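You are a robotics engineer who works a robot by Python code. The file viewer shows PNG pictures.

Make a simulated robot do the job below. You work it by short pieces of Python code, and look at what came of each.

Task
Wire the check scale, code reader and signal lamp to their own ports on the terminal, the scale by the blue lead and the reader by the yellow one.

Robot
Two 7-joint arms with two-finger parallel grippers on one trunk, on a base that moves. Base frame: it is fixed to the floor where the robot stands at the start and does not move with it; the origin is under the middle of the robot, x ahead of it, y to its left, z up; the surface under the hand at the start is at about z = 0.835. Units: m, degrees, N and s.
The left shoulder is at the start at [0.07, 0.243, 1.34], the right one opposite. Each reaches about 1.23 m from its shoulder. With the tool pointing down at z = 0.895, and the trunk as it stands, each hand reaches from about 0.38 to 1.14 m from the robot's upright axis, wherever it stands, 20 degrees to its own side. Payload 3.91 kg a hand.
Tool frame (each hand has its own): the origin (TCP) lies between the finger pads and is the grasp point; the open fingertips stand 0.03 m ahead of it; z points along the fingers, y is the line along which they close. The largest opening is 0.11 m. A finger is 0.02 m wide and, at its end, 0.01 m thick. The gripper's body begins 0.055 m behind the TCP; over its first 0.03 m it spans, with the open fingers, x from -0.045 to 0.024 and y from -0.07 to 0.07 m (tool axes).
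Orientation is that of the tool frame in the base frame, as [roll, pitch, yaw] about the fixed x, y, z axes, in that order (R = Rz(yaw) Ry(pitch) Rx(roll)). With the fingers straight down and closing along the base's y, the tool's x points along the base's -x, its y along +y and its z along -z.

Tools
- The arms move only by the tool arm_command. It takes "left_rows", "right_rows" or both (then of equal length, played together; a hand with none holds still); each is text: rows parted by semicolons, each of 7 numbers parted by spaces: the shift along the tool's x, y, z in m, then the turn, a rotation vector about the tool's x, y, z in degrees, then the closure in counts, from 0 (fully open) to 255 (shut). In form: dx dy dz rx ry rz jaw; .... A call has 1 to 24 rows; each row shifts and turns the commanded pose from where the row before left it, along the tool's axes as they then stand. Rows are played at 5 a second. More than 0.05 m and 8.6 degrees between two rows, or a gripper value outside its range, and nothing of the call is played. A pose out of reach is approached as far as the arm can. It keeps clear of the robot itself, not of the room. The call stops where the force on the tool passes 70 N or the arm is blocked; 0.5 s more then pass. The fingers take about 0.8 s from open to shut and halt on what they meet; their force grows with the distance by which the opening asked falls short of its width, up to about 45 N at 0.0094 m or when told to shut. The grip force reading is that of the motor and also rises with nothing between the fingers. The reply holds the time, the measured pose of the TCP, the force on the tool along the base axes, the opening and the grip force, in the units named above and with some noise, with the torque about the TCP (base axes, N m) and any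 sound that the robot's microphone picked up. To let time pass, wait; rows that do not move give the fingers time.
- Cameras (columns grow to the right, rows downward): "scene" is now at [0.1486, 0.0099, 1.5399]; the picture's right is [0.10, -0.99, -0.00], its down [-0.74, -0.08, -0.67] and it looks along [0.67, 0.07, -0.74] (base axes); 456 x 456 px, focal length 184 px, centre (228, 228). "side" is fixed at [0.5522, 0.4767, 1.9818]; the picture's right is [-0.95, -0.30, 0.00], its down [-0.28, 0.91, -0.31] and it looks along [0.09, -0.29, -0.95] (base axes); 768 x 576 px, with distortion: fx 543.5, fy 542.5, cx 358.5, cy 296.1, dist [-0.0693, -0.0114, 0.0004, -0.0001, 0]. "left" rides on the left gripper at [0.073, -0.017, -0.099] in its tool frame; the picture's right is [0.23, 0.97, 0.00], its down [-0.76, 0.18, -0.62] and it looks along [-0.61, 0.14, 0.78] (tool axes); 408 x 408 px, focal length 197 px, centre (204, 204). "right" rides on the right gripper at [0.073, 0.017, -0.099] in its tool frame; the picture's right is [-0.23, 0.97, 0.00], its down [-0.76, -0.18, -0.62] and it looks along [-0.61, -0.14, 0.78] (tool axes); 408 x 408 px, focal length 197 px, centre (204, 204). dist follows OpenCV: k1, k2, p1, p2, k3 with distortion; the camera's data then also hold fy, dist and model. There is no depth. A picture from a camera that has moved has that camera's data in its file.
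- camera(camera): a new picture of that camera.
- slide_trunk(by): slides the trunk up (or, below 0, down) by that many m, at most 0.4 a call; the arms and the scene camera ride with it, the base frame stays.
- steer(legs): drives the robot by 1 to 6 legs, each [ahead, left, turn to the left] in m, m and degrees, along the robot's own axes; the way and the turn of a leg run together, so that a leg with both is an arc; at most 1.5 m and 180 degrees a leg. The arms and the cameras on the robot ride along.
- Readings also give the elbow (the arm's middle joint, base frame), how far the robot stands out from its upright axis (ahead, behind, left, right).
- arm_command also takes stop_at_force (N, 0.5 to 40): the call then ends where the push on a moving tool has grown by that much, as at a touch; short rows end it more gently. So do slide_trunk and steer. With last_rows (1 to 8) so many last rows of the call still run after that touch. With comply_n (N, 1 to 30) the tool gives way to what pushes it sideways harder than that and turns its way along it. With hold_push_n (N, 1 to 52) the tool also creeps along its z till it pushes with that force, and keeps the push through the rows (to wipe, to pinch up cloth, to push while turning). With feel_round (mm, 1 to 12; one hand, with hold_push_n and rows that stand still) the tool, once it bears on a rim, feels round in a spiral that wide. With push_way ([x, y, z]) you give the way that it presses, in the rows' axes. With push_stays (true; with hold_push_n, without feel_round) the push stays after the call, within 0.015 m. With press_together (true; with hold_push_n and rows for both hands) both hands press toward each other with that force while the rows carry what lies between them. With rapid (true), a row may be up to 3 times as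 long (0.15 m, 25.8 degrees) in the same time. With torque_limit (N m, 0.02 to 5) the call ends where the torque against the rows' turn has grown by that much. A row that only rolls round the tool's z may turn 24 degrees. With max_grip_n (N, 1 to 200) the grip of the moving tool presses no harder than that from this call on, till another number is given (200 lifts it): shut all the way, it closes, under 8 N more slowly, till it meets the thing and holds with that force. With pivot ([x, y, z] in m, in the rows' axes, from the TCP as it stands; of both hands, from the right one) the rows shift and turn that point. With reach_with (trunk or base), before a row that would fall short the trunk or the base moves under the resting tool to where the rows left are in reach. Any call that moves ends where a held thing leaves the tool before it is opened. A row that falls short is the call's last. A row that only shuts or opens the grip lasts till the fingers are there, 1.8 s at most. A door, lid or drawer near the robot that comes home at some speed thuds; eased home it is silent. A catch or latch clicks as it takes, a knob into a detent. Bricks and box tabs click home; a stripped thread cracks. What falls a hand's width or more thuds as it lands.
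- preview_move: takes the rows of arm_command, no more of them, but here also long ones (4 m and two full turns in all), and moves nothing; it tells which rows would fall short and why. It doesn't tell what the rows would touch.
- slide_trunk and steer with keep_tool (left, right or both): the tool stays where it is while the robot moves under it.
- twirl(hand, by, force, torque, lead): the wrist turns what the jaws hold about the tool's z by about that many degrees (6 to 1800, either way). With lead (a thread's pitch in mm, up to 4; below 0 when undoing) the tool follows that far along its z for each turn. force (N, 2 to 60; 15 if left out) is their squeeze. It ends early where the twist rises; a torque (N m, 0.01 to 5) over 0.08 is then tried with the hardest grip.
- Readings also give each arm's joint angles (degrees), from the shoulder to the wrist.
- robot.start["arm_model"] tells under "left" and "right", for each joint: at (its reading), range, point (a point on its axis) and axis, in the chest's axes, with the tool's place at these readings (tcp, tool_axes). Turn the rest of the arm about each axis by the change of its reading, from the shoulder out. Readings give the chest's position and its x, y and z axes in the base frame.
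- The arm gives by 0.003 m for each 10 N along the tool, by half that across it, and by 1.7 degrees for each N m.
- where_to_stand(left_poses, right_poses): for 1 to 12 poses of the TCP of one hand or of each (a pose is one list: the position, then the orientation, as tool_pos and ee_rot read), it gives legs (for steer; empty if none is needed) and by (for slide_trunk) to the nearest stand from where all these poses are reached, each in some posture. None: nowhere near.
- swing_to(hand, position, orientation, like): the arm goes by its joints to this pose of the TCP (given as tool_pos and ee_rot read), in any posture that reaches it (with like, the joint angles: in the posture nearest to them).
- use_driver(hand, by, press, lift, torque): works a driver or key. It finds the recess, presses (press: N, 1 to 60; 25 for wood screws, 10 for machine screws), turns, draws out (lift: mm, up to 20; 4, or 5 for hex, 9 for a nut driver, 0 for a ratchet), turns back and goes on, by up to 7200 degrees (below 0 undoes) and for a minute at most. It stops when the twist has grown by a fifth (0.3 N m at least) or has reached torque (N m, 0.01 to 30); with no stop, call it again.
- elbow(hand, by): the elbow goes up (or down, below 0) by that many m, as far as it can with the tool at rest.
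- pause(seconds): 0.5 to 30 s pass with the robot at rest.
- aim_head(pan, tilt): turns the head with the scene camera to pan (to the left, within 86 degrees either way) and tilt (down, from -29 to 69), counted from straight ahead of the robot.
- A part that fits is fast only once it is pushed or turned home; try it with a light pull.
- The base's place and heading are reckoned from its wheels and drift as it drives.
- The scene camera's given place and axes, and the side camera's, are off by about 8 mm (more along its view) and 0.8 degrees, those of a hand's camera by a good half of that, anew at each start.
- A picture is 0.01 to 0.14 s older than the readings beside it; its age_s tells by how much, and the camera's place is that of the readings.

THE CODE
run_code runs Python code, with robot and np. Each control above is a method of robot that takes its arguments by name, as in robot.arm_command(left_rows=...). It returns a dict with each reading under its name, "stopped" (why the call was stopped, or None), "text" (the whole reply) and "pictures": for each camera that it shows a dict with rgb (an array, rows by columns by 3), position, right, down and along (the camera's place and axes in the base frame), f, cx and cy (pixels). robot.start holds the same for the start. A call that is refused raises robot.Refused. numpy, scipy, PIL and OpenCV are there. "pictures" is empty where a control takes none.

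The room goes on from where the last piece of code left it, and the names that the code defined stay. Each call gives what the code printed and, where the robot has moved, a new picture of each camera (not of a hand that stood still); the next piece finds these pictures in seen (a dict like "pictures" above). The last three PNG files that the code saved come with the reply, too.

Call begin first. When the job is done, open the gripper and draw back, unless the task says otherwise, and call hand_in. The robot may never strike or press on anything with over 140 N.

Request:
begin()

```text
The code runs in /workdir/runs/start0.
t: 0.0
left_tool_pos: [0.5461, 0.3353, 1.1532]
left_ee_rot: [-179.8, 0.0, -180.0]
left_contact_force: [-0.1, 1.3, -0.8]
left_wrist_torque: [-0.05, 0.0, 0.01]
left_finger_gap: 0.1099
left_grip_force: 0.0
left_joint angles: [-32.1, 124.3, 22.2, 134.1, 101.8, -60.0, 57.2]
left_elbow: [0.2696, 0.6812, 1.5895]
right_tool_pos: [0.7061, -0.2185, 1.211]
right_ee_rot: [-179.9, -0.2, -180.0]
right_contact_force: [0.4, 0.9, -0.2]
right_wrist_torque: [0.0, 0.0, 0.02]
right_finger_gap: 0.11
right_grip_force: 0.0
right_joint angles: [66.5, 44.9, -52.3, 114.1, -98.0, 114.8, -118.2]
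right_elbow: [0.449, -0.6019, 1.2016]
trunk travel left (down, up): [-0.785, 0.155]
robot x, y, heading: [-0.0006, -0.0005, 0.1]
stands out: [0.769, 0.27, 0.781, 0.699]
chest position: [0.0106, 0.0013, 1.3407]
chest axes: [[1.0, 0.0, -0.0082], [0.0, 1.0, -0.0008], [0.0082, 0.0008, 1.0]]
head pan, tilt: [5.8, 47.5]
at 0 s; pictures: scene, right, left, side
```

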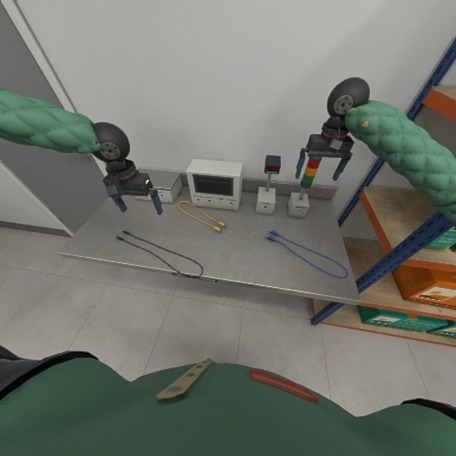

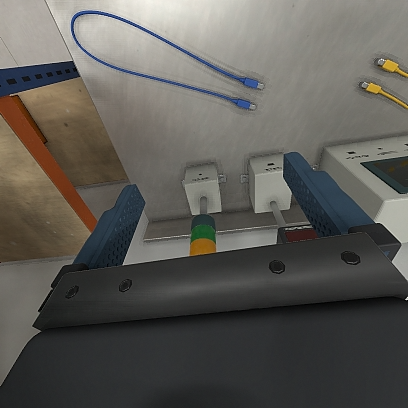

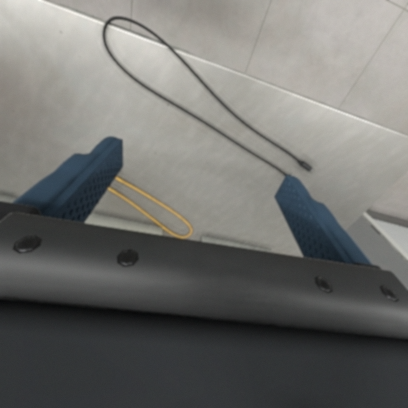

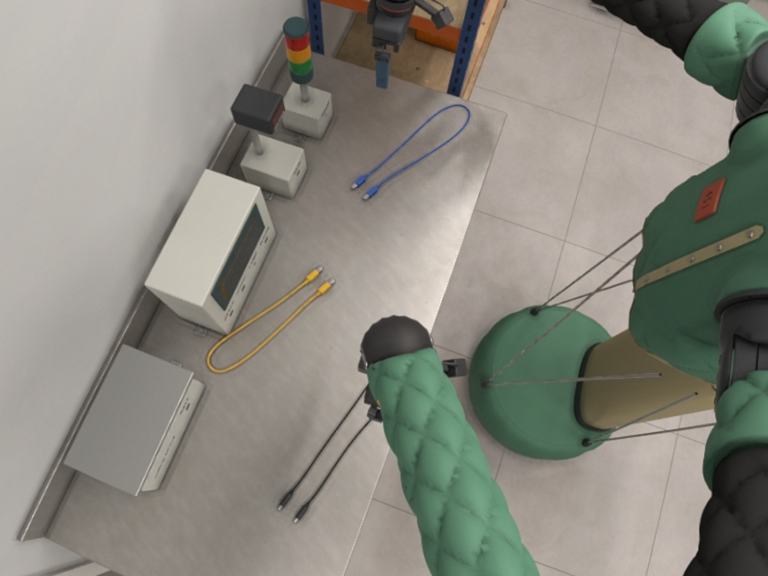

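```python
import numpy as np, cv2, os, json
from PIL import Image
s=robot.start
print(s.keys())
for k,v in s['pictures'].items():
    print(k,{a:(b if a!='rgb' else b.shape) for a,b in v.items()})
print(s['arm_model'])
def save(img,name,scale=2,box=None):
    if box is not None:
        x0,y0,x1,y1=box; img=img[y0:y1,x0:x1]
    im=cv2.resize(img,None,fx=scale,fy=scale,interpolation=cv2.INTER_CUBIC)
    Image.fromarray(im).save(name)
save(s['pictures']['scene']['rgb'],'a.png',4,(100,130,370,310))
save(s['pictures']['side']['rgb'],'b.png',2.5,(40,0,500,560))
save(s['pictures']['right']['rgb'],'c.png',3)
```

```text
dict_keys(['stopped', 'text', 't', 'left_tool_pos', 'left_ee_rot', 'left_contact_force', 'left_wrist_torque', 'left_finger_gap', 'left_grip_force', 'left_joint angles', 'left_elbow', 'right_tool_pos', 'right_ee_rot', 'right_contact_force', 'right_wrist_torque', 'right_finger_gap', 'right_grip_force', 'right_joint angles', 'right_elbow', 'trunk travel left (down, up)', 'robot x, y, heading', 'stands out', 'chest position', 'chest axes', 'head pan, tilt', 'pictures', 'arm_model'])
scene {'position': array([0.1486, 0.0099, 1.5399]), 'right': array([ 1.012e-01, -9.949e-01, -1.000e-04]), 'down': array([-0.7388, -0.0751, -0.6697]), 'along': array([ 0.6663,  0.0678, -0.7426]), 'f': 184.1, 'cx': 228.0, 'cy': 228.0, 'age_s': 0.032, 'rgb': (456, 456, 3)}
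right {'position': array([ 0.6324, -0.2028,  1.3084]), 'right': array([ 0.2267,  0.974 , -0.0013]), 'down': array([ 0.7618, -0.1766,  0.6233]), 'along': array([ 0.6068, -0.1422, -0.782 ]), 'f': 196.9, 'cx': 204.0, 'cy': 204.0, 'age_s': 0.049, 'rgb': (408, 408, 3)}
left {'position': array([0.4731, 0.3191, 1.2539]), 'right': array([-2.273e-01,  9.738e-01, -8.000e-04]), 'down': array([0.7634, 0.1787, 0.6206]), 'along': array([ 0.6046,  0.1405, -0.7841]), 'f': 196.9, 'cx': 204.0, 'cy': 204.0, 'age_s': 0.022, 'rgb': (408, 408, 3)}
side {'position': array([0.5522, 0.4767, 1.9818]), 'right': array([-0.9541, -0.2995,  0.    ]), 'down': array([-0.285 ,  0.9082, -0.3066]), 'along': array([ 0.0918, -0.2925, -0.9519]), 'f': 543.5, 'cx': 358.5, 'cy': 296.1, 'fy': 542.5, 'dist': array([-0.0693, -0.0114,  0.0004, -0.0001,  0.    ]), 'model': 'radial', 'age_s': 0.037, 'rgb': (576, 768, 3)}
{'left': {'at': [-32.13, 124.31, 22.16, 134.14, 101.78, -59.98, 57.17], 'range': [[-66.0, 170.0], [-23.0, 147.0], [-147.0, 147.0], [2.0, 144.0], [-164.0, 164.0], [-115.0, 115.0], [-172.0, 172.0]], 'point': [[0.0589, 0.1548, 0.0014], [0.0589, 0.2415, 0.0014], [0.1069, 0.3754, 0.0794], [0.2543, 0.6801, 0.253], [0.363, 0.5804, 0.1813], [0.5249, 0.3334, 0.0139], [0.5257, 0.3334, -0.0411]], 'axis': [[0.0, -1.0, -0.0008], [0.8512, 0.0004, -0.5249], [-0.2959, -0.8256, -0.4804], [-0.0805, 0.5227, -0.8487], [-0.477, 0.7275, 0.4932], [-0.8404, -0.5419, -0.0135], [-0.0157, -0.0005, 0.9999]], 'slides': [False, False, False, False, False, False, False], 'tcp': [0.5279, 0.3335, -0.1761], 'tool_axes': [[-0.9999, 0.0004, -0.0157], [0.0004, 1.0, 0.0005], [0.0157, 0.0005, -0.9999]]}, 'right': {'at': [66.48, 44.94, -52.34, 114.11, -98.04, 114.85, -118.19], 'range': [[-66.0, 170.0], [-23.0, 147.0], [-147.0, 147.0], [2.0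, 144.0], [-164.0, 164.0], [-115.0, 115.0], [-172.0, 172.0]], 'point': [[0.0589, -0.1569, 0.0011], [0.0589, -0.2435, 0.001], [0.1646, -0.3581, -0.044], [0.4392, -0.6047, -0.1364], [0.5401, -0.4924, -0.0723], [0.6833, -0.2209, 0.0727], [0.6842, -0.2209, 0.0177]], 'axis': [[0.0, -1.0, -0.0008], [-0.3915, 0.0007, -0.9202], [0.6513, -0.7062, -0.2777], [-0.0872, -0.4332, 0.8971], [0.422, 0.7996, 0.4272], [-0.8813, 0.4723, -0.0135], [0.0156, 0.0004, -0.9999]], 'slides': [False, False, False, False, False, False, False], 'tcp': [0.6863, -0.2208, -0.1173], 'tool_axes': [[-0.9999, 0.0, -0.0156], [0.0, 1.0, 0.0004], [0.0156, 0.0004, -0.9999]]}}
at 0 s; pictures: a.png, b.png, c.png
```

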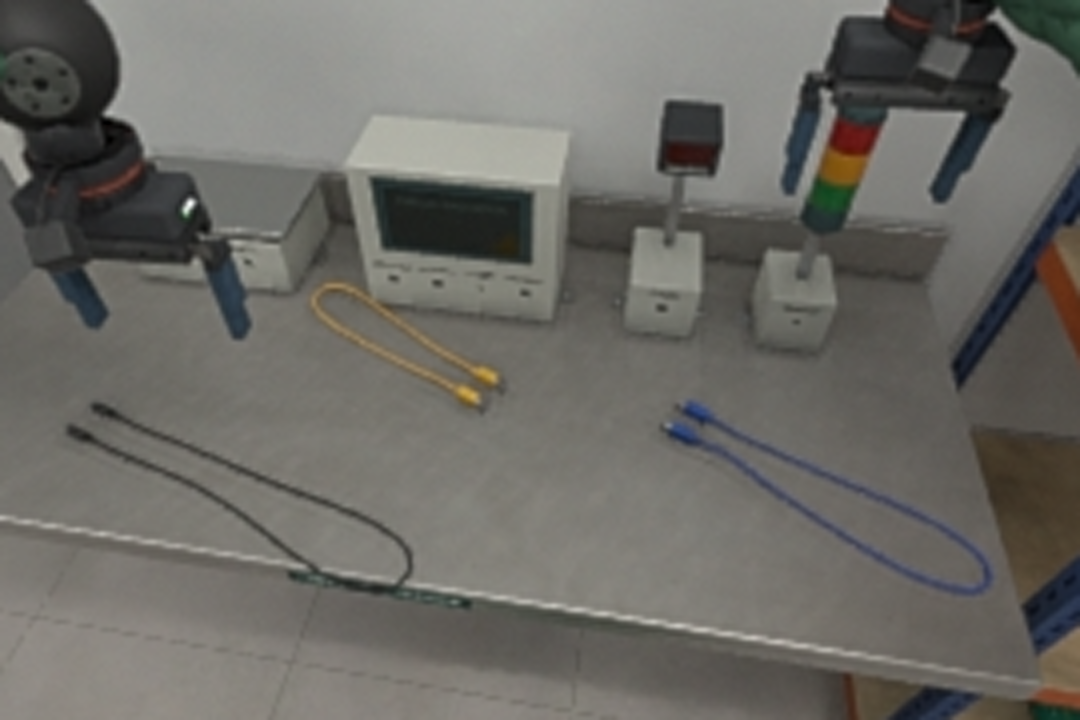

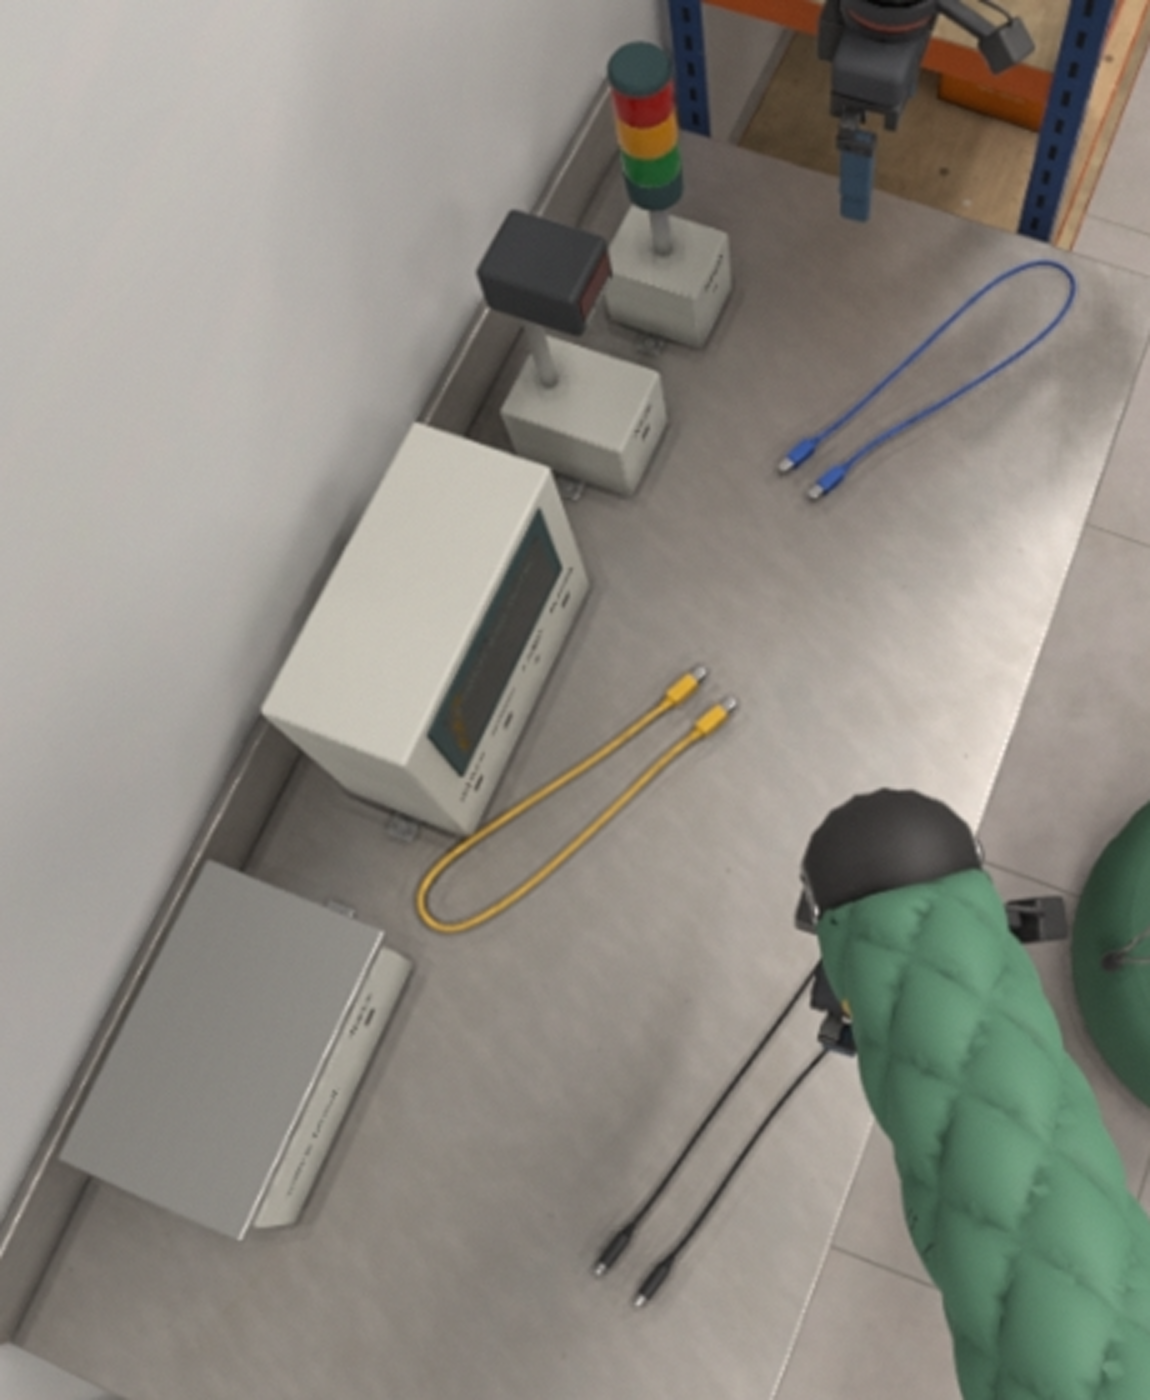

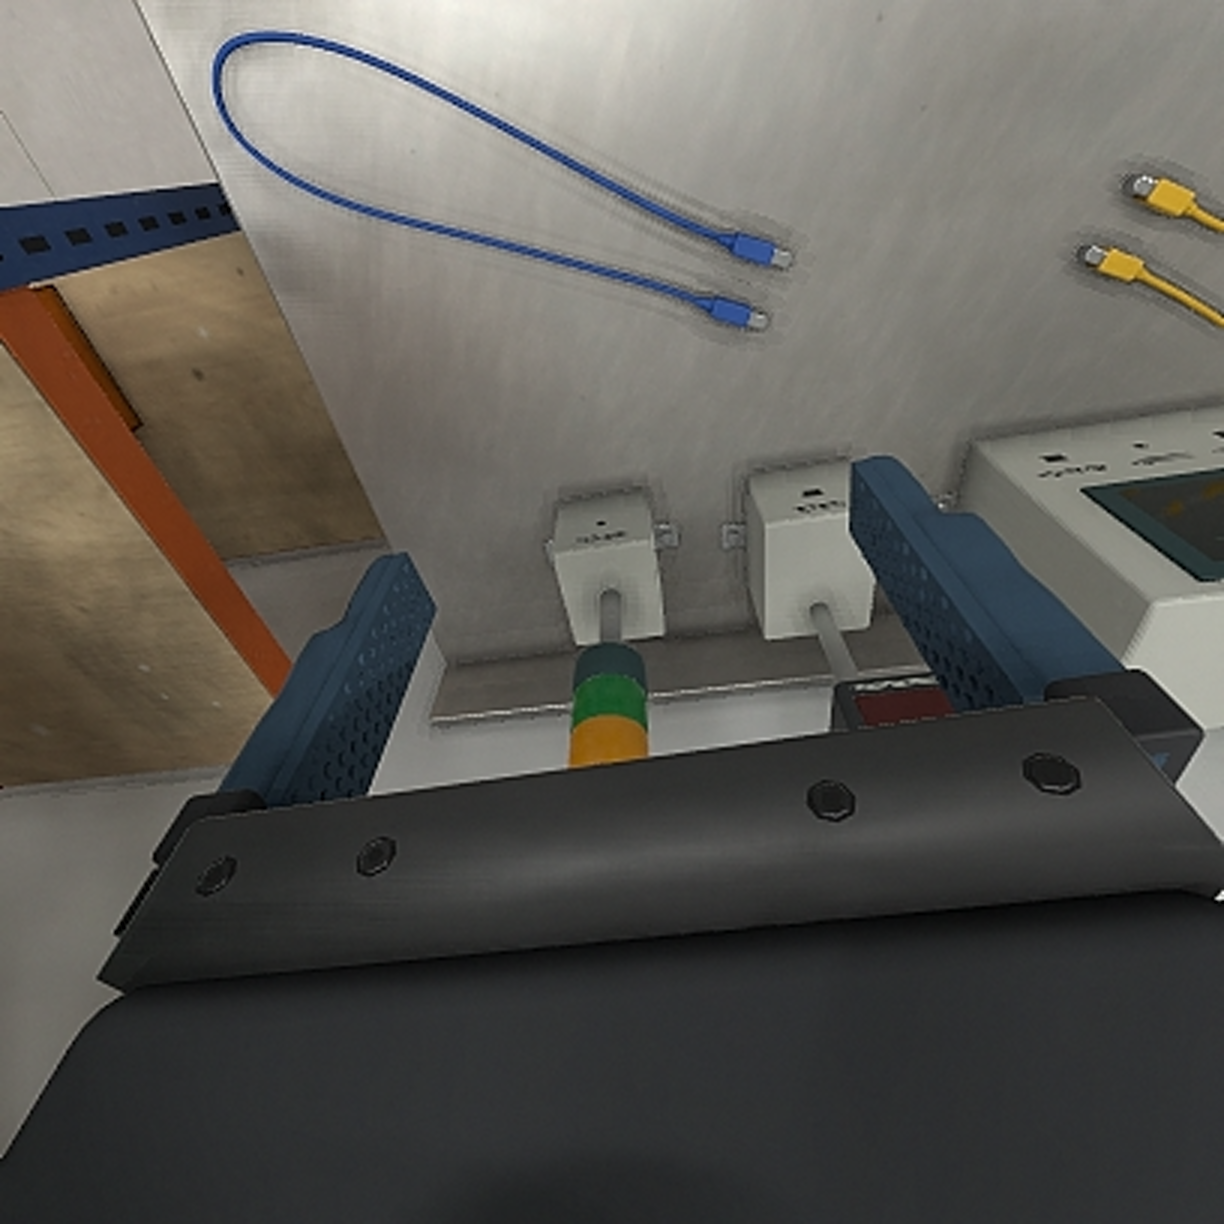

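```python
from scipy.spatial.transform import Rotation as Rot
def ray(p,u,v):
    if 'dist' in p and p.get('dist') is not None:
        K=np.array([[p['f'],0,p['cx']],[0,p.get('fy',p['f']),p['cy']],[0,0,1]])
        x,y=cv2.undistortPoints(np.array([[[u,v]]],float),K,np.array(p['dist'],float))[0,0]
    else:
        x=(u-p['cx'])/p['f']; y=(v-p['cy'])/p['f']
    d=np.array(p['along'])+x*np.array(p['right'])+y*np.array(p['down'])
    return np.array(p['position'],float),d/np.linalg.norm(d)
def onz(p,u,v,z):
    o,d=ray(p,u,v); return o+d*(z-o[2])/d[2]
def onplane(p,u,v,p0,n):
    o,d=ray(p,u,v); n=np.array(n,float); return o+d*((np.array(p0)-o)@n)/(d@n)
def proj(p,X):
    X=np.array(X,float)-p['position']; z=X@p['along']; x=X@p['right']/z; y=X@p['down']/z
    if 'dist' in p and p.get('dist') is not None:
        k1,k2,p1,p2,k3=p['dist']; r2=x*x+y*y; g=1+k1*r2+k2*r2*r2+k3*r2**3
        x,y=x*g+2*p1*x*y+p2*(r2+2*x*x), y*g+p1*(r2+2*y*y)+2*p2*x*y
    return np.array([p['cx']+p['f']*x,p['cy']+p.get('fy',p['f'])*y])
def tri(obs):
    A=np.zeros((3,3));b=np.zeros(3)
    for p,u,v in obs:
        o,d=ray(p,u,v); M=np.eye(3)-np.outer(d,d); A+=M;b+=M@o
    X=np.linalg.solve(A,b)
    return X,[np.round(proj(p,X)-[u,v],1) for p,u,v in obs]
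np.set_printoptions(precision=4,suppress=True)
P=s['pictures']; P0=P
sd=P['side'];sc=P['scene'];rc=P['right']
def S(u,v): return (sd,40+u/2.5,v/2.5)
def C(u,v): return (sc,100+u/4,130+v/4)
def Rr(u,v): return (rc,u/3,v/3)
print('lamp port',tri([S(716,288),C(796,322),Rr(601,523)]))
print('reader port',tri([S(647,431),C(661,308),Rr(812,493)]))
print('t4',tri([S(567,599),C(526,293),Rr(1052,458)]))
print('t3',tri([S(538,660),C(482,288),Rr(1141,446)]))
print('t2',tri([S(508,719),C(438,283)]))
print('t1',tri([S(479,781),C(394,278)]))
print('scale',tri([S(370,1016),C(249,261)]))
print('blue1',tri([S(799,454),C(697,412),Rr(731,312)]))
print('blue2',tri([S(829,482),C(682,432),Rr(753,250)]))
print('y1',tri([S(683,688),C(486,376),Rr(1122,265)]))
print('y2',tri([S(712,719),C(469,396),Rr(1170,197)]))
print('k1',tri([S(614,1253),C(103,411)]))
print('k2',tri([S(655,1283),C(79,433)]))
for n,uv in dict(corner=(1165,285),edge1=(1060,620),edge2=(790,1390),back=(690,135),scaleR=(412,968),scaleL=(298,1224),termL=(470,836),termR=(590,590),rdL=(632,494),rdR=(668,420)).items():
    print(n,onz(*S(*uv),0.835))
```

```text
lamp port (array([ 0.8609, -0.2663,  0.9079]), [array([ 1.5, -2.9]), array([-2. ,  1.1]), array([-0.4,  2.2])])
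reader port (array([ 0.8738, -0.1025,  0.9043]), [array([ 0.8, -2.9]), array([-1.3,  1.3]), array([0.5, 2. ])])
t4 (array([0.8878, 0.0727, 0.8999]), [array([ 0.1, -3.5]), array([-1.2,  1.6]), array([1.2, 2.2])])
t3 (array([0.8922, 0.133 , 0.8998]), [array([-0. , -3.9]), array([-1.4,  1.6]), array([0.9, 2.1])])
t2 (array([0.898 , 0.1926, 0.9036]), [array([-0.9, -3.8]), array([-1.3,  0.8])])
t1 (array([0.9004, 0.252 , 0.9058]), [array([-0.9, -3.5]), array([-1.2,  0.7])])
scale (array([0.9134, 0.4581, 0.9075]), [array([-1.5, -4.2]), array([-1.4,  0.8])])
blue1 (array([ 0.7429, -0.1456,  0.8603]), [array([ 0.8, -3.1]), array([-1.8,  0.7]), array([-0.6,  1.3])])
blue2 (array([ 0.7088, -0.1266,  0.8601]), [array([ 0.4, -3.6]), array([-1.7,  0.9]), array([-0.,  1.])])
y1 (array([0.7724, 0.1106, 0.8626]), [array([-0.4, -2.8]), array([-0.9,  1.1]), array([0.9, 1. ])])
y2 (array([0.7392, 0.129 , 0.8605]), [array([-0.3, -3. ]), array([-1.2,  1. ]), array([0.3, 1.1])])
k1 (array([0.6759, 0.5723, 0.855 ]), [array([-1.7, -3.4]), array([-1.5,  0.8])])
k2 (array([0.6382, 0.5832, 0.857 ]), [array([-2. , -3.6]), array([-1.7,  0.8])])
corner [ 0.4524 -0.4491  0.835 ]
edge1 [ 0.467  -0.0587  0.835 ]
edge2 [0.5079 0.6343 0.835 ]
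back [ 0.9709 -0.4833  0.835 ]
scaleR [0.9126 0.4155 0.835 ]
scaleL [0.9242 0.6381 0.835 ]
termL [0.9075 0.2931 0.835 ]
termR [0.8879 0.0421 0.835 ]
rdL [ 0.8843 -0.063   0.835 ]
rdR [ 0.8782 -0.1489  0.835 ]
at 0 s; pictures: none, as the robot has not moved
```

```python
last=dict(s)
def upd(r):
    global last
    last=r
    return r
def pose(h,r=None):
    r=r or last
    return np.array(r[h+'_tool_pos'],float), Rot.from_euler('xyz',r[h+'_ee_rot'],degrees=True).as_matrix()
def Rt(yaw=0,pitch=0,roll=0):
    # yaw: heading of "forward"; pitch: fingers lean forward; camera behind
    R0=np.diag([-1.,1,-1])
    return Rot.from_euler('z',yaw,degrees=True).as_matrix()@Rot.from_euler('x',roll,degrees=True).as_matrix()@Rot.from_euler('y',-pitch,degrees=True).as_matrix()@R0
def eul(R): return Rot.from_matrix(R).as_euler('xyz',degrees=True)
jaw={'left':0,'right':0}
def mkrows(p0,R0,p1,R1,j,step=0.03,ang=6,nmin=1):
    rv=Rot.from_matrix(R0.T@R1).as_rotvec()
    n=int(max(nmin,np.ceil(np.linalg.norm(p1-p0)/step),np.ceil(np.degrees(np.linalg.norm(rv))/ang)))
    rows=[];R=R0.copy();dR=Rot.from_rotvec(rv/n).as_matrix()
    for i in range(n):
        d=R.T@(p1-p0)/n
        rows.append(list(d)+list(np.degrees(rv/n))+[j]); R=R@dR
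    return rows
def txt(rows): return '; '.join(' '.join('%.5f'%x for x in r[:6])+' %d'%r[6] for r in rows)
def brief(h,r=None):
    r=r or last
    print(h,'t',r['t'],'pos',r[h+'_tool_pos'],'rot',r[h+'_ee_rot'],'F',r[h+'_contact_force'],'T',r[h+'_wrist_torque'],'gap',r[h+'_finger_gap'],'grip',r[h+'_grip_force'],'stop',r['stopped'])
def play(h,rows,**kw):
    for i in range(0,len(rows),24):
        r=upd(robot.arm_command(**{h+'_rows':txt(rows[i:i+24])},**kw))
        if r['stopped']: print('STOPPED',r['stopped']); break
    return r
def move(h,p1,R1=None,step=0.03,ang=6,quiet=False,**kw):
    p0,R0=pose(h)
    if R1 is None: R1=R0
    r=play(h,mkrows(p0,R0,np.array(p1,float),R1,jaw[h],step,ang),**kw)
    if not quiet: brief(h)
    return r
def prev(h,p1,R1):
    p0,R0=pose(h)
    r=robot.preview_move(**{h+'_rows':txt(mkrows(p0,R0,np.array(p1,float),R1,jaw[h],0.05,8.5)[:24])})
    print(r['text'])
print(Rt(0,30))
prev('right',[0.76,-0.19,0.97],Rt(-3,30))
r=move('right',[0.76,-0.19,0.97],Rt(-3,30))
print(r['text'])
```

```text
[[-0.866  0.     0.5  ]
 [ 0.     1.     0.   ]
 [-0.5    0.    -0.866]]
every row is in reach
right t 2.8 pos [0.7582, -0.1923, 0.9724] rot [179.8, 30.0, 176.8] F [-0.6, -0.8, -0.8] T [-0.01, 0.05, 0.01] gap 0.11 grip 0.1 stop None
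t: 2.8
left_tool_pos: [0.5461, 0.3351, 1.1529]
left_ee_rot: [-179.8, -0.1, -180.0]
left_contact_force: [-0.3, -0.6, 0.3]
left_wrist_torque: [0.03, 0.01, 0.02]
left_finger_gap: 0.1099
left_grip_force: 0.1
left_joint angles: [-32.6, 124.4, 22.1, 134.1, 101.6, -59.7, 57.3]
left_elbow: [0.2712, 0.677, 1.5906]
right_tool_pos: [0.7582, -0.1923, 0.9724]
right_ee_rot: [179.8, 30.0, 176.8]
right_contact_force: [-0.6, -0.8, -0.8]
right_wrist_torque: [-0.01, 0.05, 0.01]
right_finger_gap: 0.11
right_grip_force: 0.1
right_joint angles: [58.4, 48.2, -74.4, 115.1, -140.5, 79.1, -110.4]
right_elbow: [0.4043, -0.6229, 1.1464]
right joints allow a turn about the tool's z of: [320.0, -100.0]
trunk travel left (down, up): [-0.785, 0.155]
robot x, y, heading: [-0.0006, -0.0005, 0.1]
stands out: [0.786, 0.27, 0.781, 0.708]
chest position: [0.0108, 0.0012, 1.3436]
chest axes: [[1.0, 0.0, -0.008], [0.0, 1.0, -0.0008], [0.008, 0.0008, 1.0]]
head pan, tilt: [5.8, 47.5]
at 3 s; pictures: scene, right, side
```

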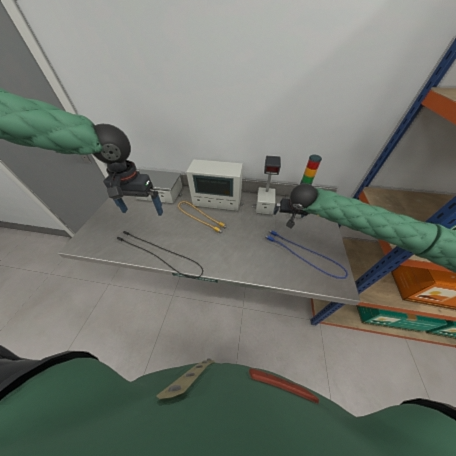

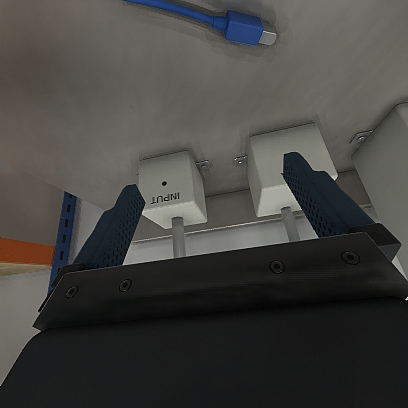

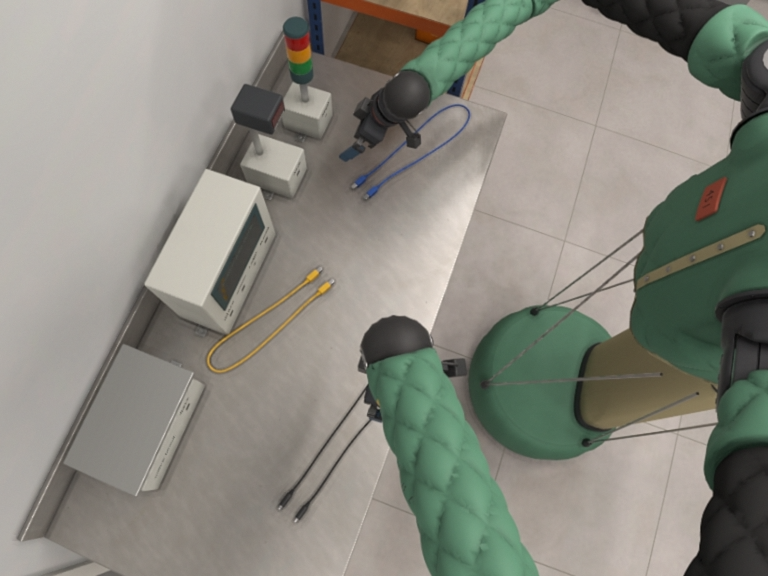

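```python
V={}
V['a0']=seen['right']
def cam(name):
    r=robot.camera(camera=name); 
    return r['pictures'][name]
def up(p,name,scale=4,box=(0,0,408,260)):
    x0,y0,x1,y1=box
    img=p['rgb'][y0:y1,x0:x1][::-1,::-1]
    Image.fromarray(cv2.resize(np.ascontiguousarray(img),None,fx=scale,fy=scale,interpolation=cv2.INTER_CUBIC)).save(name)
move('right',[0.80,-0.10,0.93],Rt(-3,30)); V['rd1']=cam('right'); up(V['rd1'],'a.png',3)
move('right',[0.80,-0.03,0.95],Rt(-3,30))
move('right',[0.80,0.10,0.93],Rt(-3,30)); V['t1']=cam('right'); up(V['t1'],'b.png',3)
move('right',[0.74,0.15,0.99],Rt(-3,45)); V['t2']=cam('right'); up(V['t2'],'c.png',3)
```

```text
right t 4.2 pos [0.8025, -0.099, 0.9276] rot [-179.7, 30.4, 177.1] F [0.3, 0.0, -0.3] T [0.01, 0.05, -0.03] gap 0.11 grip 0.1 stop None
right t 5.2 pos [0.7995, -0.0291, 0.9485] rot [179.9, 29.7, 176.8] F [-0.8, -0.6, -0.8] T [-0.01, 0.0, -0.03] gap 0.11 grip 0.0 stop None
right t 6.7 pos [0.7962, 0.1006, 0.933] rot [-180.0, 30.1, 177.3] F [-0.4, -0.5, 0.1] T [0.02, 0.01, -0.02] gap 0.11 grip 0.0 stop None
right t 7.9 pos [0.742, 0.1499, 0.9906] rot [-180.0, 44.8, 177.1] F [-0.1, 0.5, -0.3] T [0.01, 0.0, -0.02] gap 0.11 grip 0.1 stop None
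at 8 s; pictures: scene, right, side, a.png, b.png, c.png
```

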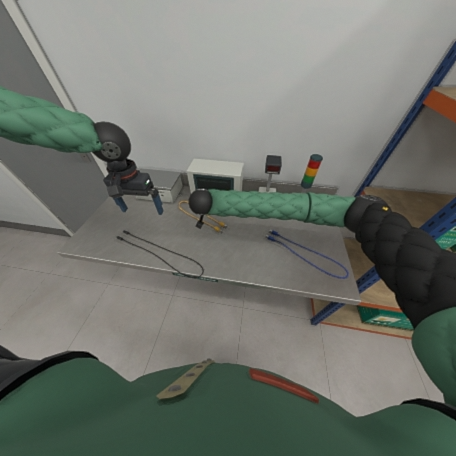

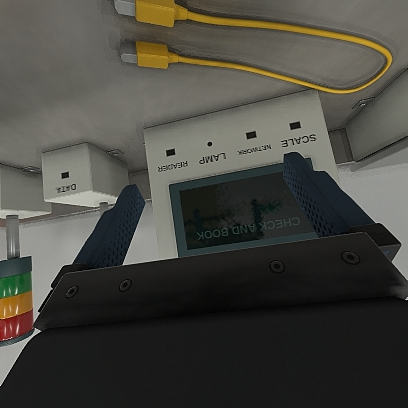

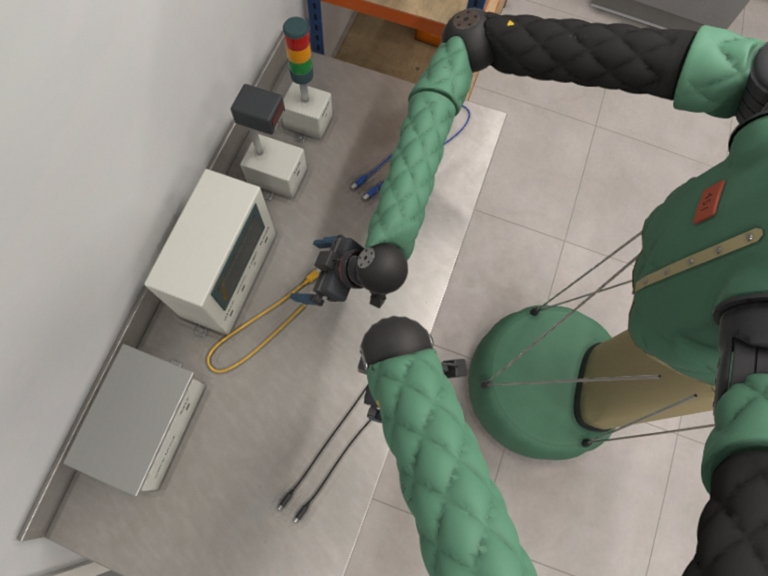

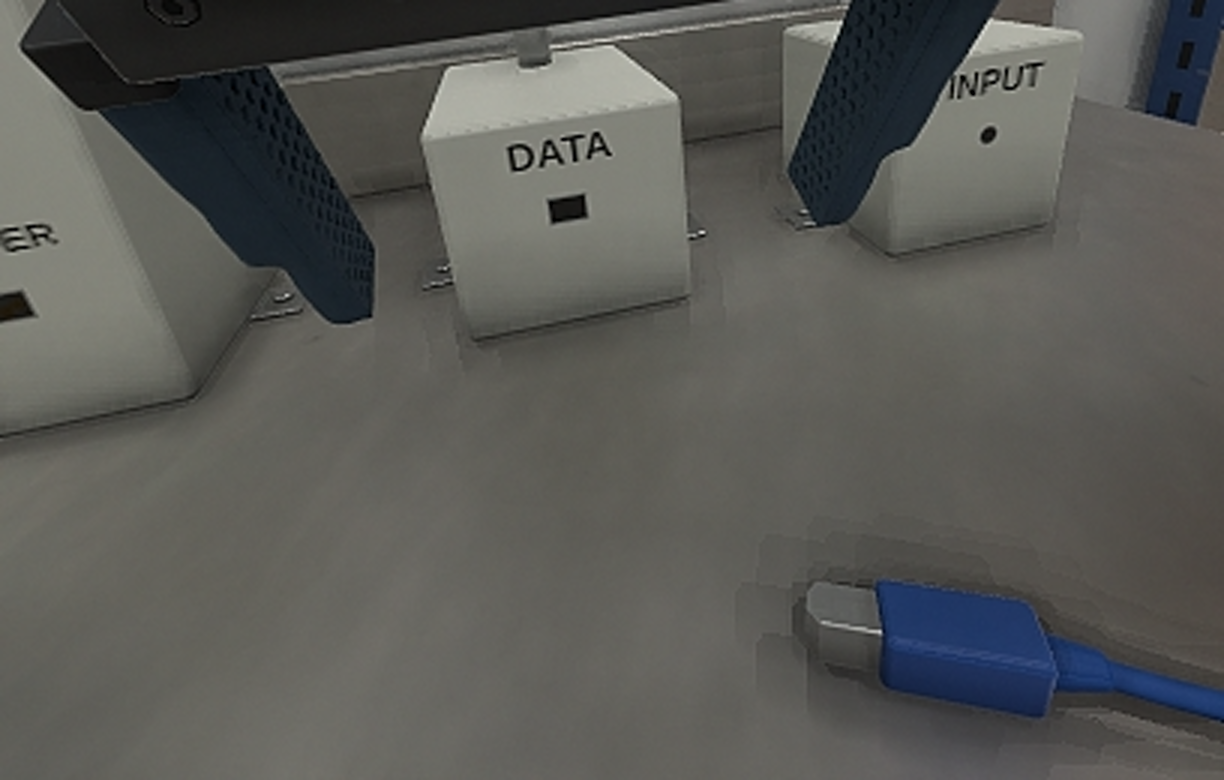

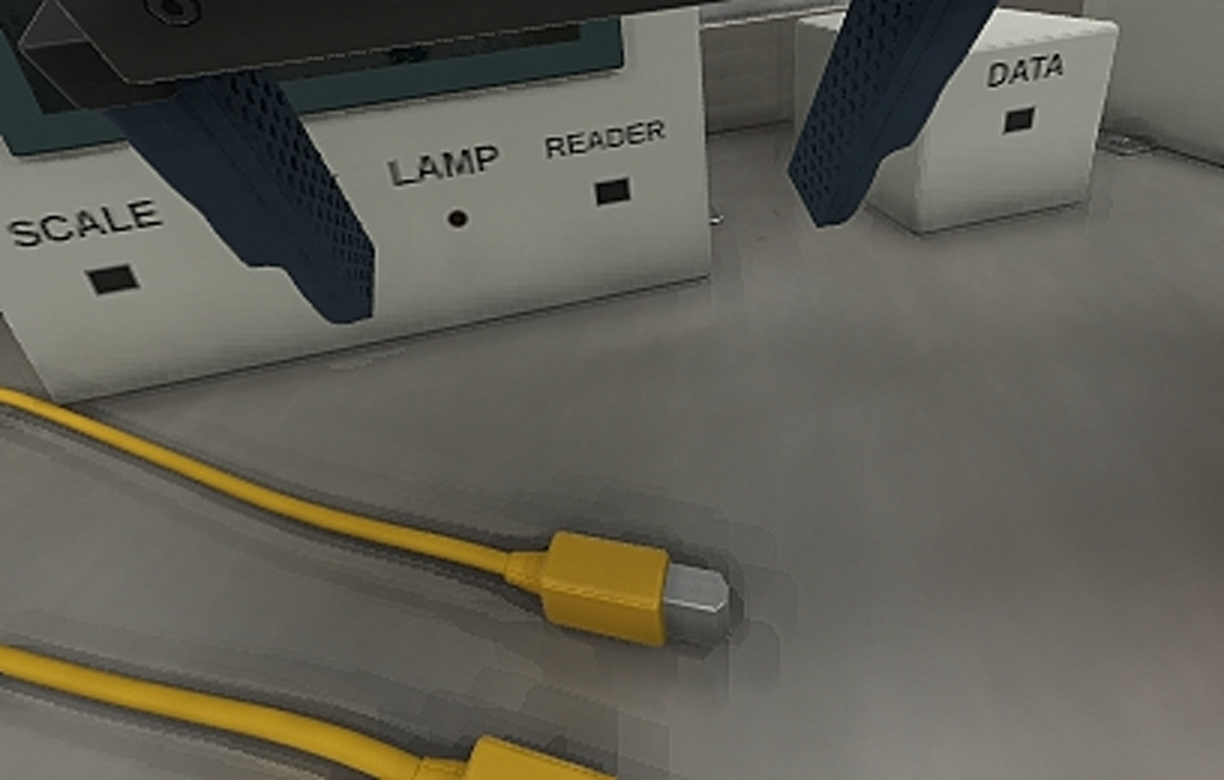

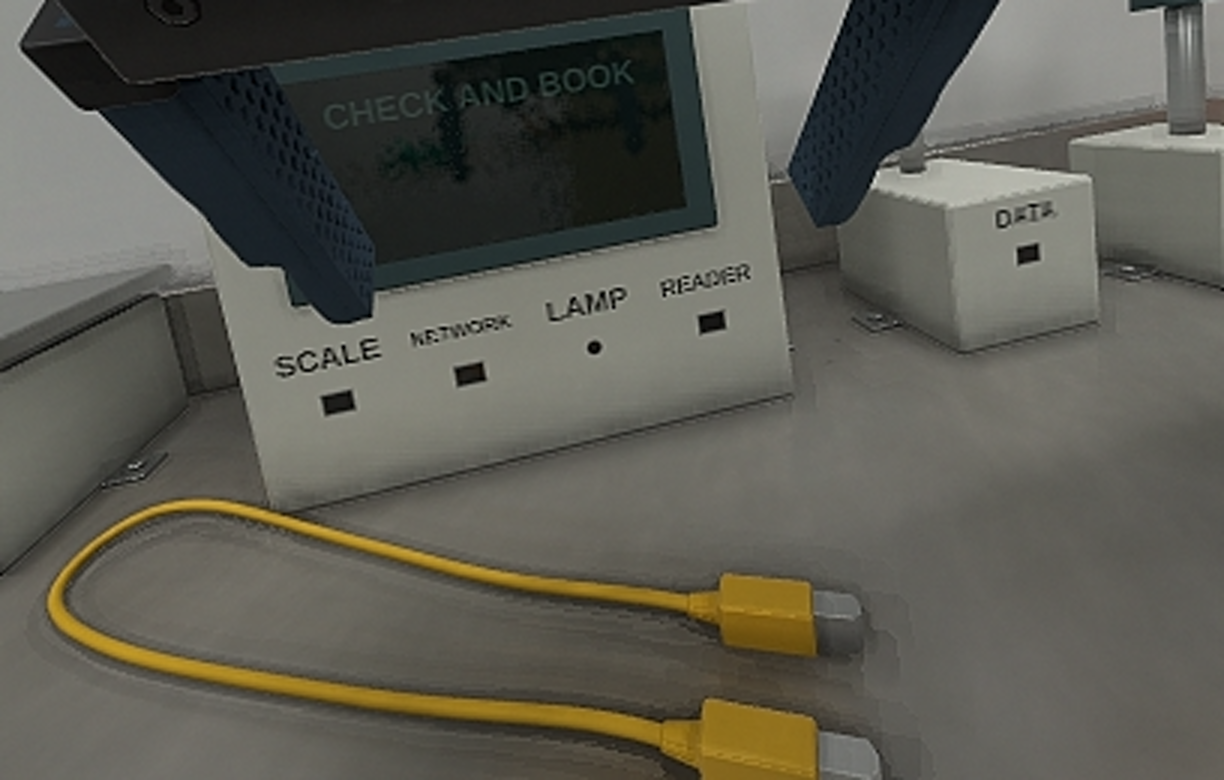

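```python
r=upd(robot.pause(seconds=0.5)); brief('right'); brief('left')
cmd={h:pose(h) for h in ('left','right')}
def sync(h):
    cmd[h]=pose(h)
def move(h,p1,R1=None,step=0.03,ang=6,quiet=False,hold=1,**kw):
    p0,R0=cmd[h]
    if R1 is None: R1=R0
    p1=np.array(p1,float)
    rows=mkrows(p0,R0,p1,R1,jaw[h],step,ang)+[[0,0,0,0,0,0,jaw[h]]]*hold
    r=play(h,rows,**kw)
    if r['stopped']: sync(h)
    else: cmd[h]=(p1,R1)
    if not quiet: brief(h)
    return r
move('left',[0.50,0.55,1.15],Rt(0,0))
rr=robot.camera(camera='right'); print(rr.keys()); print(rr['text'])
move('right',[0.78,0.15,0.95],Rt(-3,30),hold=2)
r=upd(robot.pause(seconds=0.5)); brief('right')
```

```text
right t 8.4 pos [0.7425, 0.1497, 0.9901] rot [-179.9, 44.8, 177.1] F [0.0, -0.2, 0.8] T [0.0, -0.02, 0.02] gap 0.11 grip 0.1 stop None
left t 8.4 pos [0.5459, 0.3356, 1.1529] rot [-179.8, -0.1, -180.0] F [0.5, 0.6, 0.2] T [0.01, 0.0, 0.0] gap 0.1099 grip 0.0 stop None
left t 11.3 pos [0.5021, 0.5489, 1.151] rot [-179.9, -0.1, -180.0] F [-0.4, -0.4, -0.7] T [0.02, -0.02, 0.01] gap 0.1099 grip 0.1 stop None
dict_keys(['stopped', 'text', 'taken', 'pictures'])
taken
right t 12.5 pos [0.7798, 0.1497, 0.9488] rot [-180.0, 30.3, 176.9] F [-0.1, -0.5, -0.2] T [0.01, 0.01, 0.01] gap 0.11 grip 0.1 stop None
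right t 13.0 pos [0.7799, 0.1499, 0.9487] rot [-180.0, 30.3, 176.9] F [-0.5, 0.2, -0.4] T [0.0, -0.04, 0.0] gap 0.11 grip 0.0 stop None
at 13 s; pictures: scene, right, left, side
```

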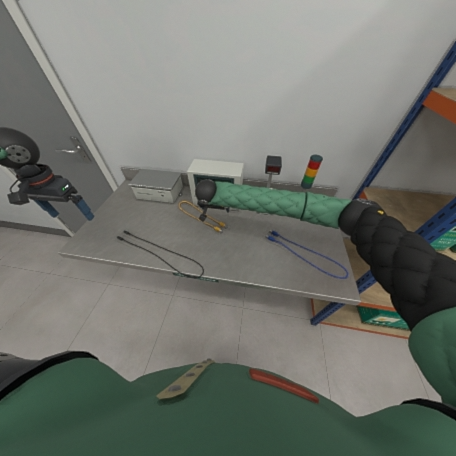

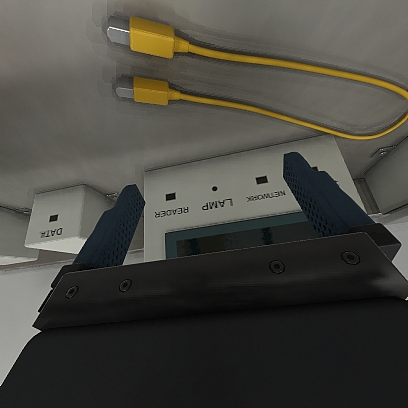

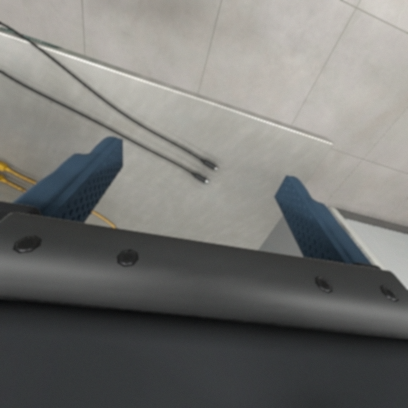

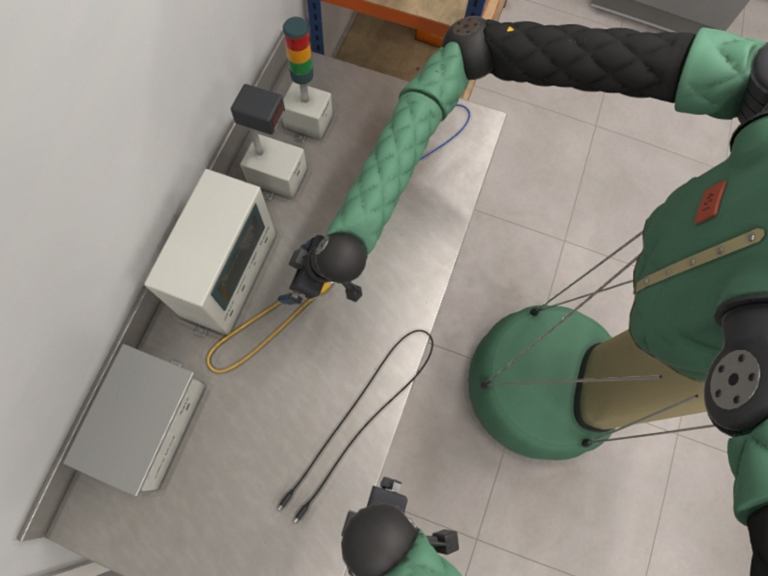

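```python
CV=[]
def snap(h='right'):
    p=cam(h); p=dict(p); p['tool']=pose(h); p['h']=h; return p
poses=[([0.78,0.15,0.95],(-3,30,0)),([0.82,0.15,0.91],(-3,30,0)),([0.80,0.20,0.93],(20,25,0)),([0.78,0.18,0.98],(15,15,15)),
([0.78,0.12,0.96],(-25,35,0)),([0.78,0.08,0.96],(-20,25,-15)),([0.82,0.06,0.91],(-3,30,0)),([0.74,0.05,1.0],(-3,10,0)),
([0.72,0.0,0.98],(-3,45,0)),([0.79,-0.03,0.93],(25,30,0)),([0.80,-0.10,0.91],(-3,30,0)),([0.78,-0.16,0.95],(20,25,15)),([0.78,-0.2,0.95],(-25,25,-10)),([0.79,-0.26,0.91],(-3,30,0)),([0.72,-0.18,1.0],(-3,35,0))]
for p,o in poses:
    r=move('right',p,Rt(*o),hold=3)
    if r['stopped']: break
    CV.append(snap())
ims=[v['rgb'][:260][::-1,::-1] for v in CV]
while len(ims)%3: ims.append(ims[0]*0)
Image.fromarray(np.vstack([np.hstack(ims[i:i+3]) for i in range(0,len(ims),3)])).save('a.png')
```

```text
right t 14.0 pos [0.78, 0.1498, 0.9487] rot [-180.0, 30.3, 176.9] F [0.5, 0.2, 0.6] T [-0.01, -0.01, 0.03] gap 0.11 grip 0.1 stop None
right t 15.1 pos [0.8204, 0.1485, 0.9089] rot [180.0, 30.5, 176.8] F [-0.6, -0.1, -0.3] T [0.01, -0.01, 0.01] gap 0.11 grip 0.0 stop None
right t 16.6 pos [0.8005, 0.2001, 0.9298] rot [-179.9, 25.1, -160.0] F [-0.9, -0.3, -1.0] T [-0.01, -0.01, 0.02] gap 0.11 grip 0.1 stop None
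right t 18.1 pos [0.7819, 0.1821, 0.9776] rot [164.6, 14.7, -169.0] F [0.4, 0.3, -0.3] T [0.03, 0.02, -0.03] gap 0.11 grip 0.1 stop None
right t 20.6 pos [0.781, 0.1193, 0.9594] rot [179.9, 34.9, 154.9] F [-0.3, -0.1, -0.3] T [-0.01, 0.0, -0.02] gap 0.11 grip 0.1 stop None
right t 22.1 pos [0.78, 0.0792, 0.9582] rot [-163.8, 24.4, 166.8] F [0.1, -0.2, -0.1] T [0.02, -0.01, 0.0] gap 0.11 grip 0.2 stop None
right t 23.7 pos [0.8196, 0.0586, 0.9097] rot [179.9, 30.2, 177.0] F [-0.2, 0.1, -0.1] T [-0.03, -0.02, -0.02] gap 0.11 grip 0.1 stop None
right t 25.4 pos [0.7417, 0.0485, 0.9977] rot [179.9, 10.0, 177.1] F [-0.1, 0.1, 0.7] T [0.01, -0.02, 0.03] gap 0.11 grip 0.1 stop None
right t 27.3 pos [0.7212, -0.0003, 0.9793] rot [179.8, 45.1, 177.0] F [-0.7, 0.4, 0.4] T [-0.01, 0.02, 0.0] gap 0.11 grip 0.0 stop None
right t 29.2 pos [0.7901, -0.0299, 0.9286] rot [179.8, 30.1, -154.9] F [0.1, 0.3, -0.5] T [0.01, 0.0, 0.0] gap 0.11 grip 0.1 stop None
STOPPED stopped in row 4 (right hand): the arm was blocked (forearm on something outside); the commanded pose is now the measured one
right t 30.4 pos [0.794, -0.0605, 0.9208] rot [179.8, 29.9, -167.4] F [-0.9, 0.4, -0.2] T [0.01, 0.01, 0.02] gap 0.11 grip 0.0 stop stopped in row 4 (right hand): the arm was blocked (forearm on something outside); the commanded pose is now the measured one
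at 30 s; pictures: scene, right, side, a.png
```

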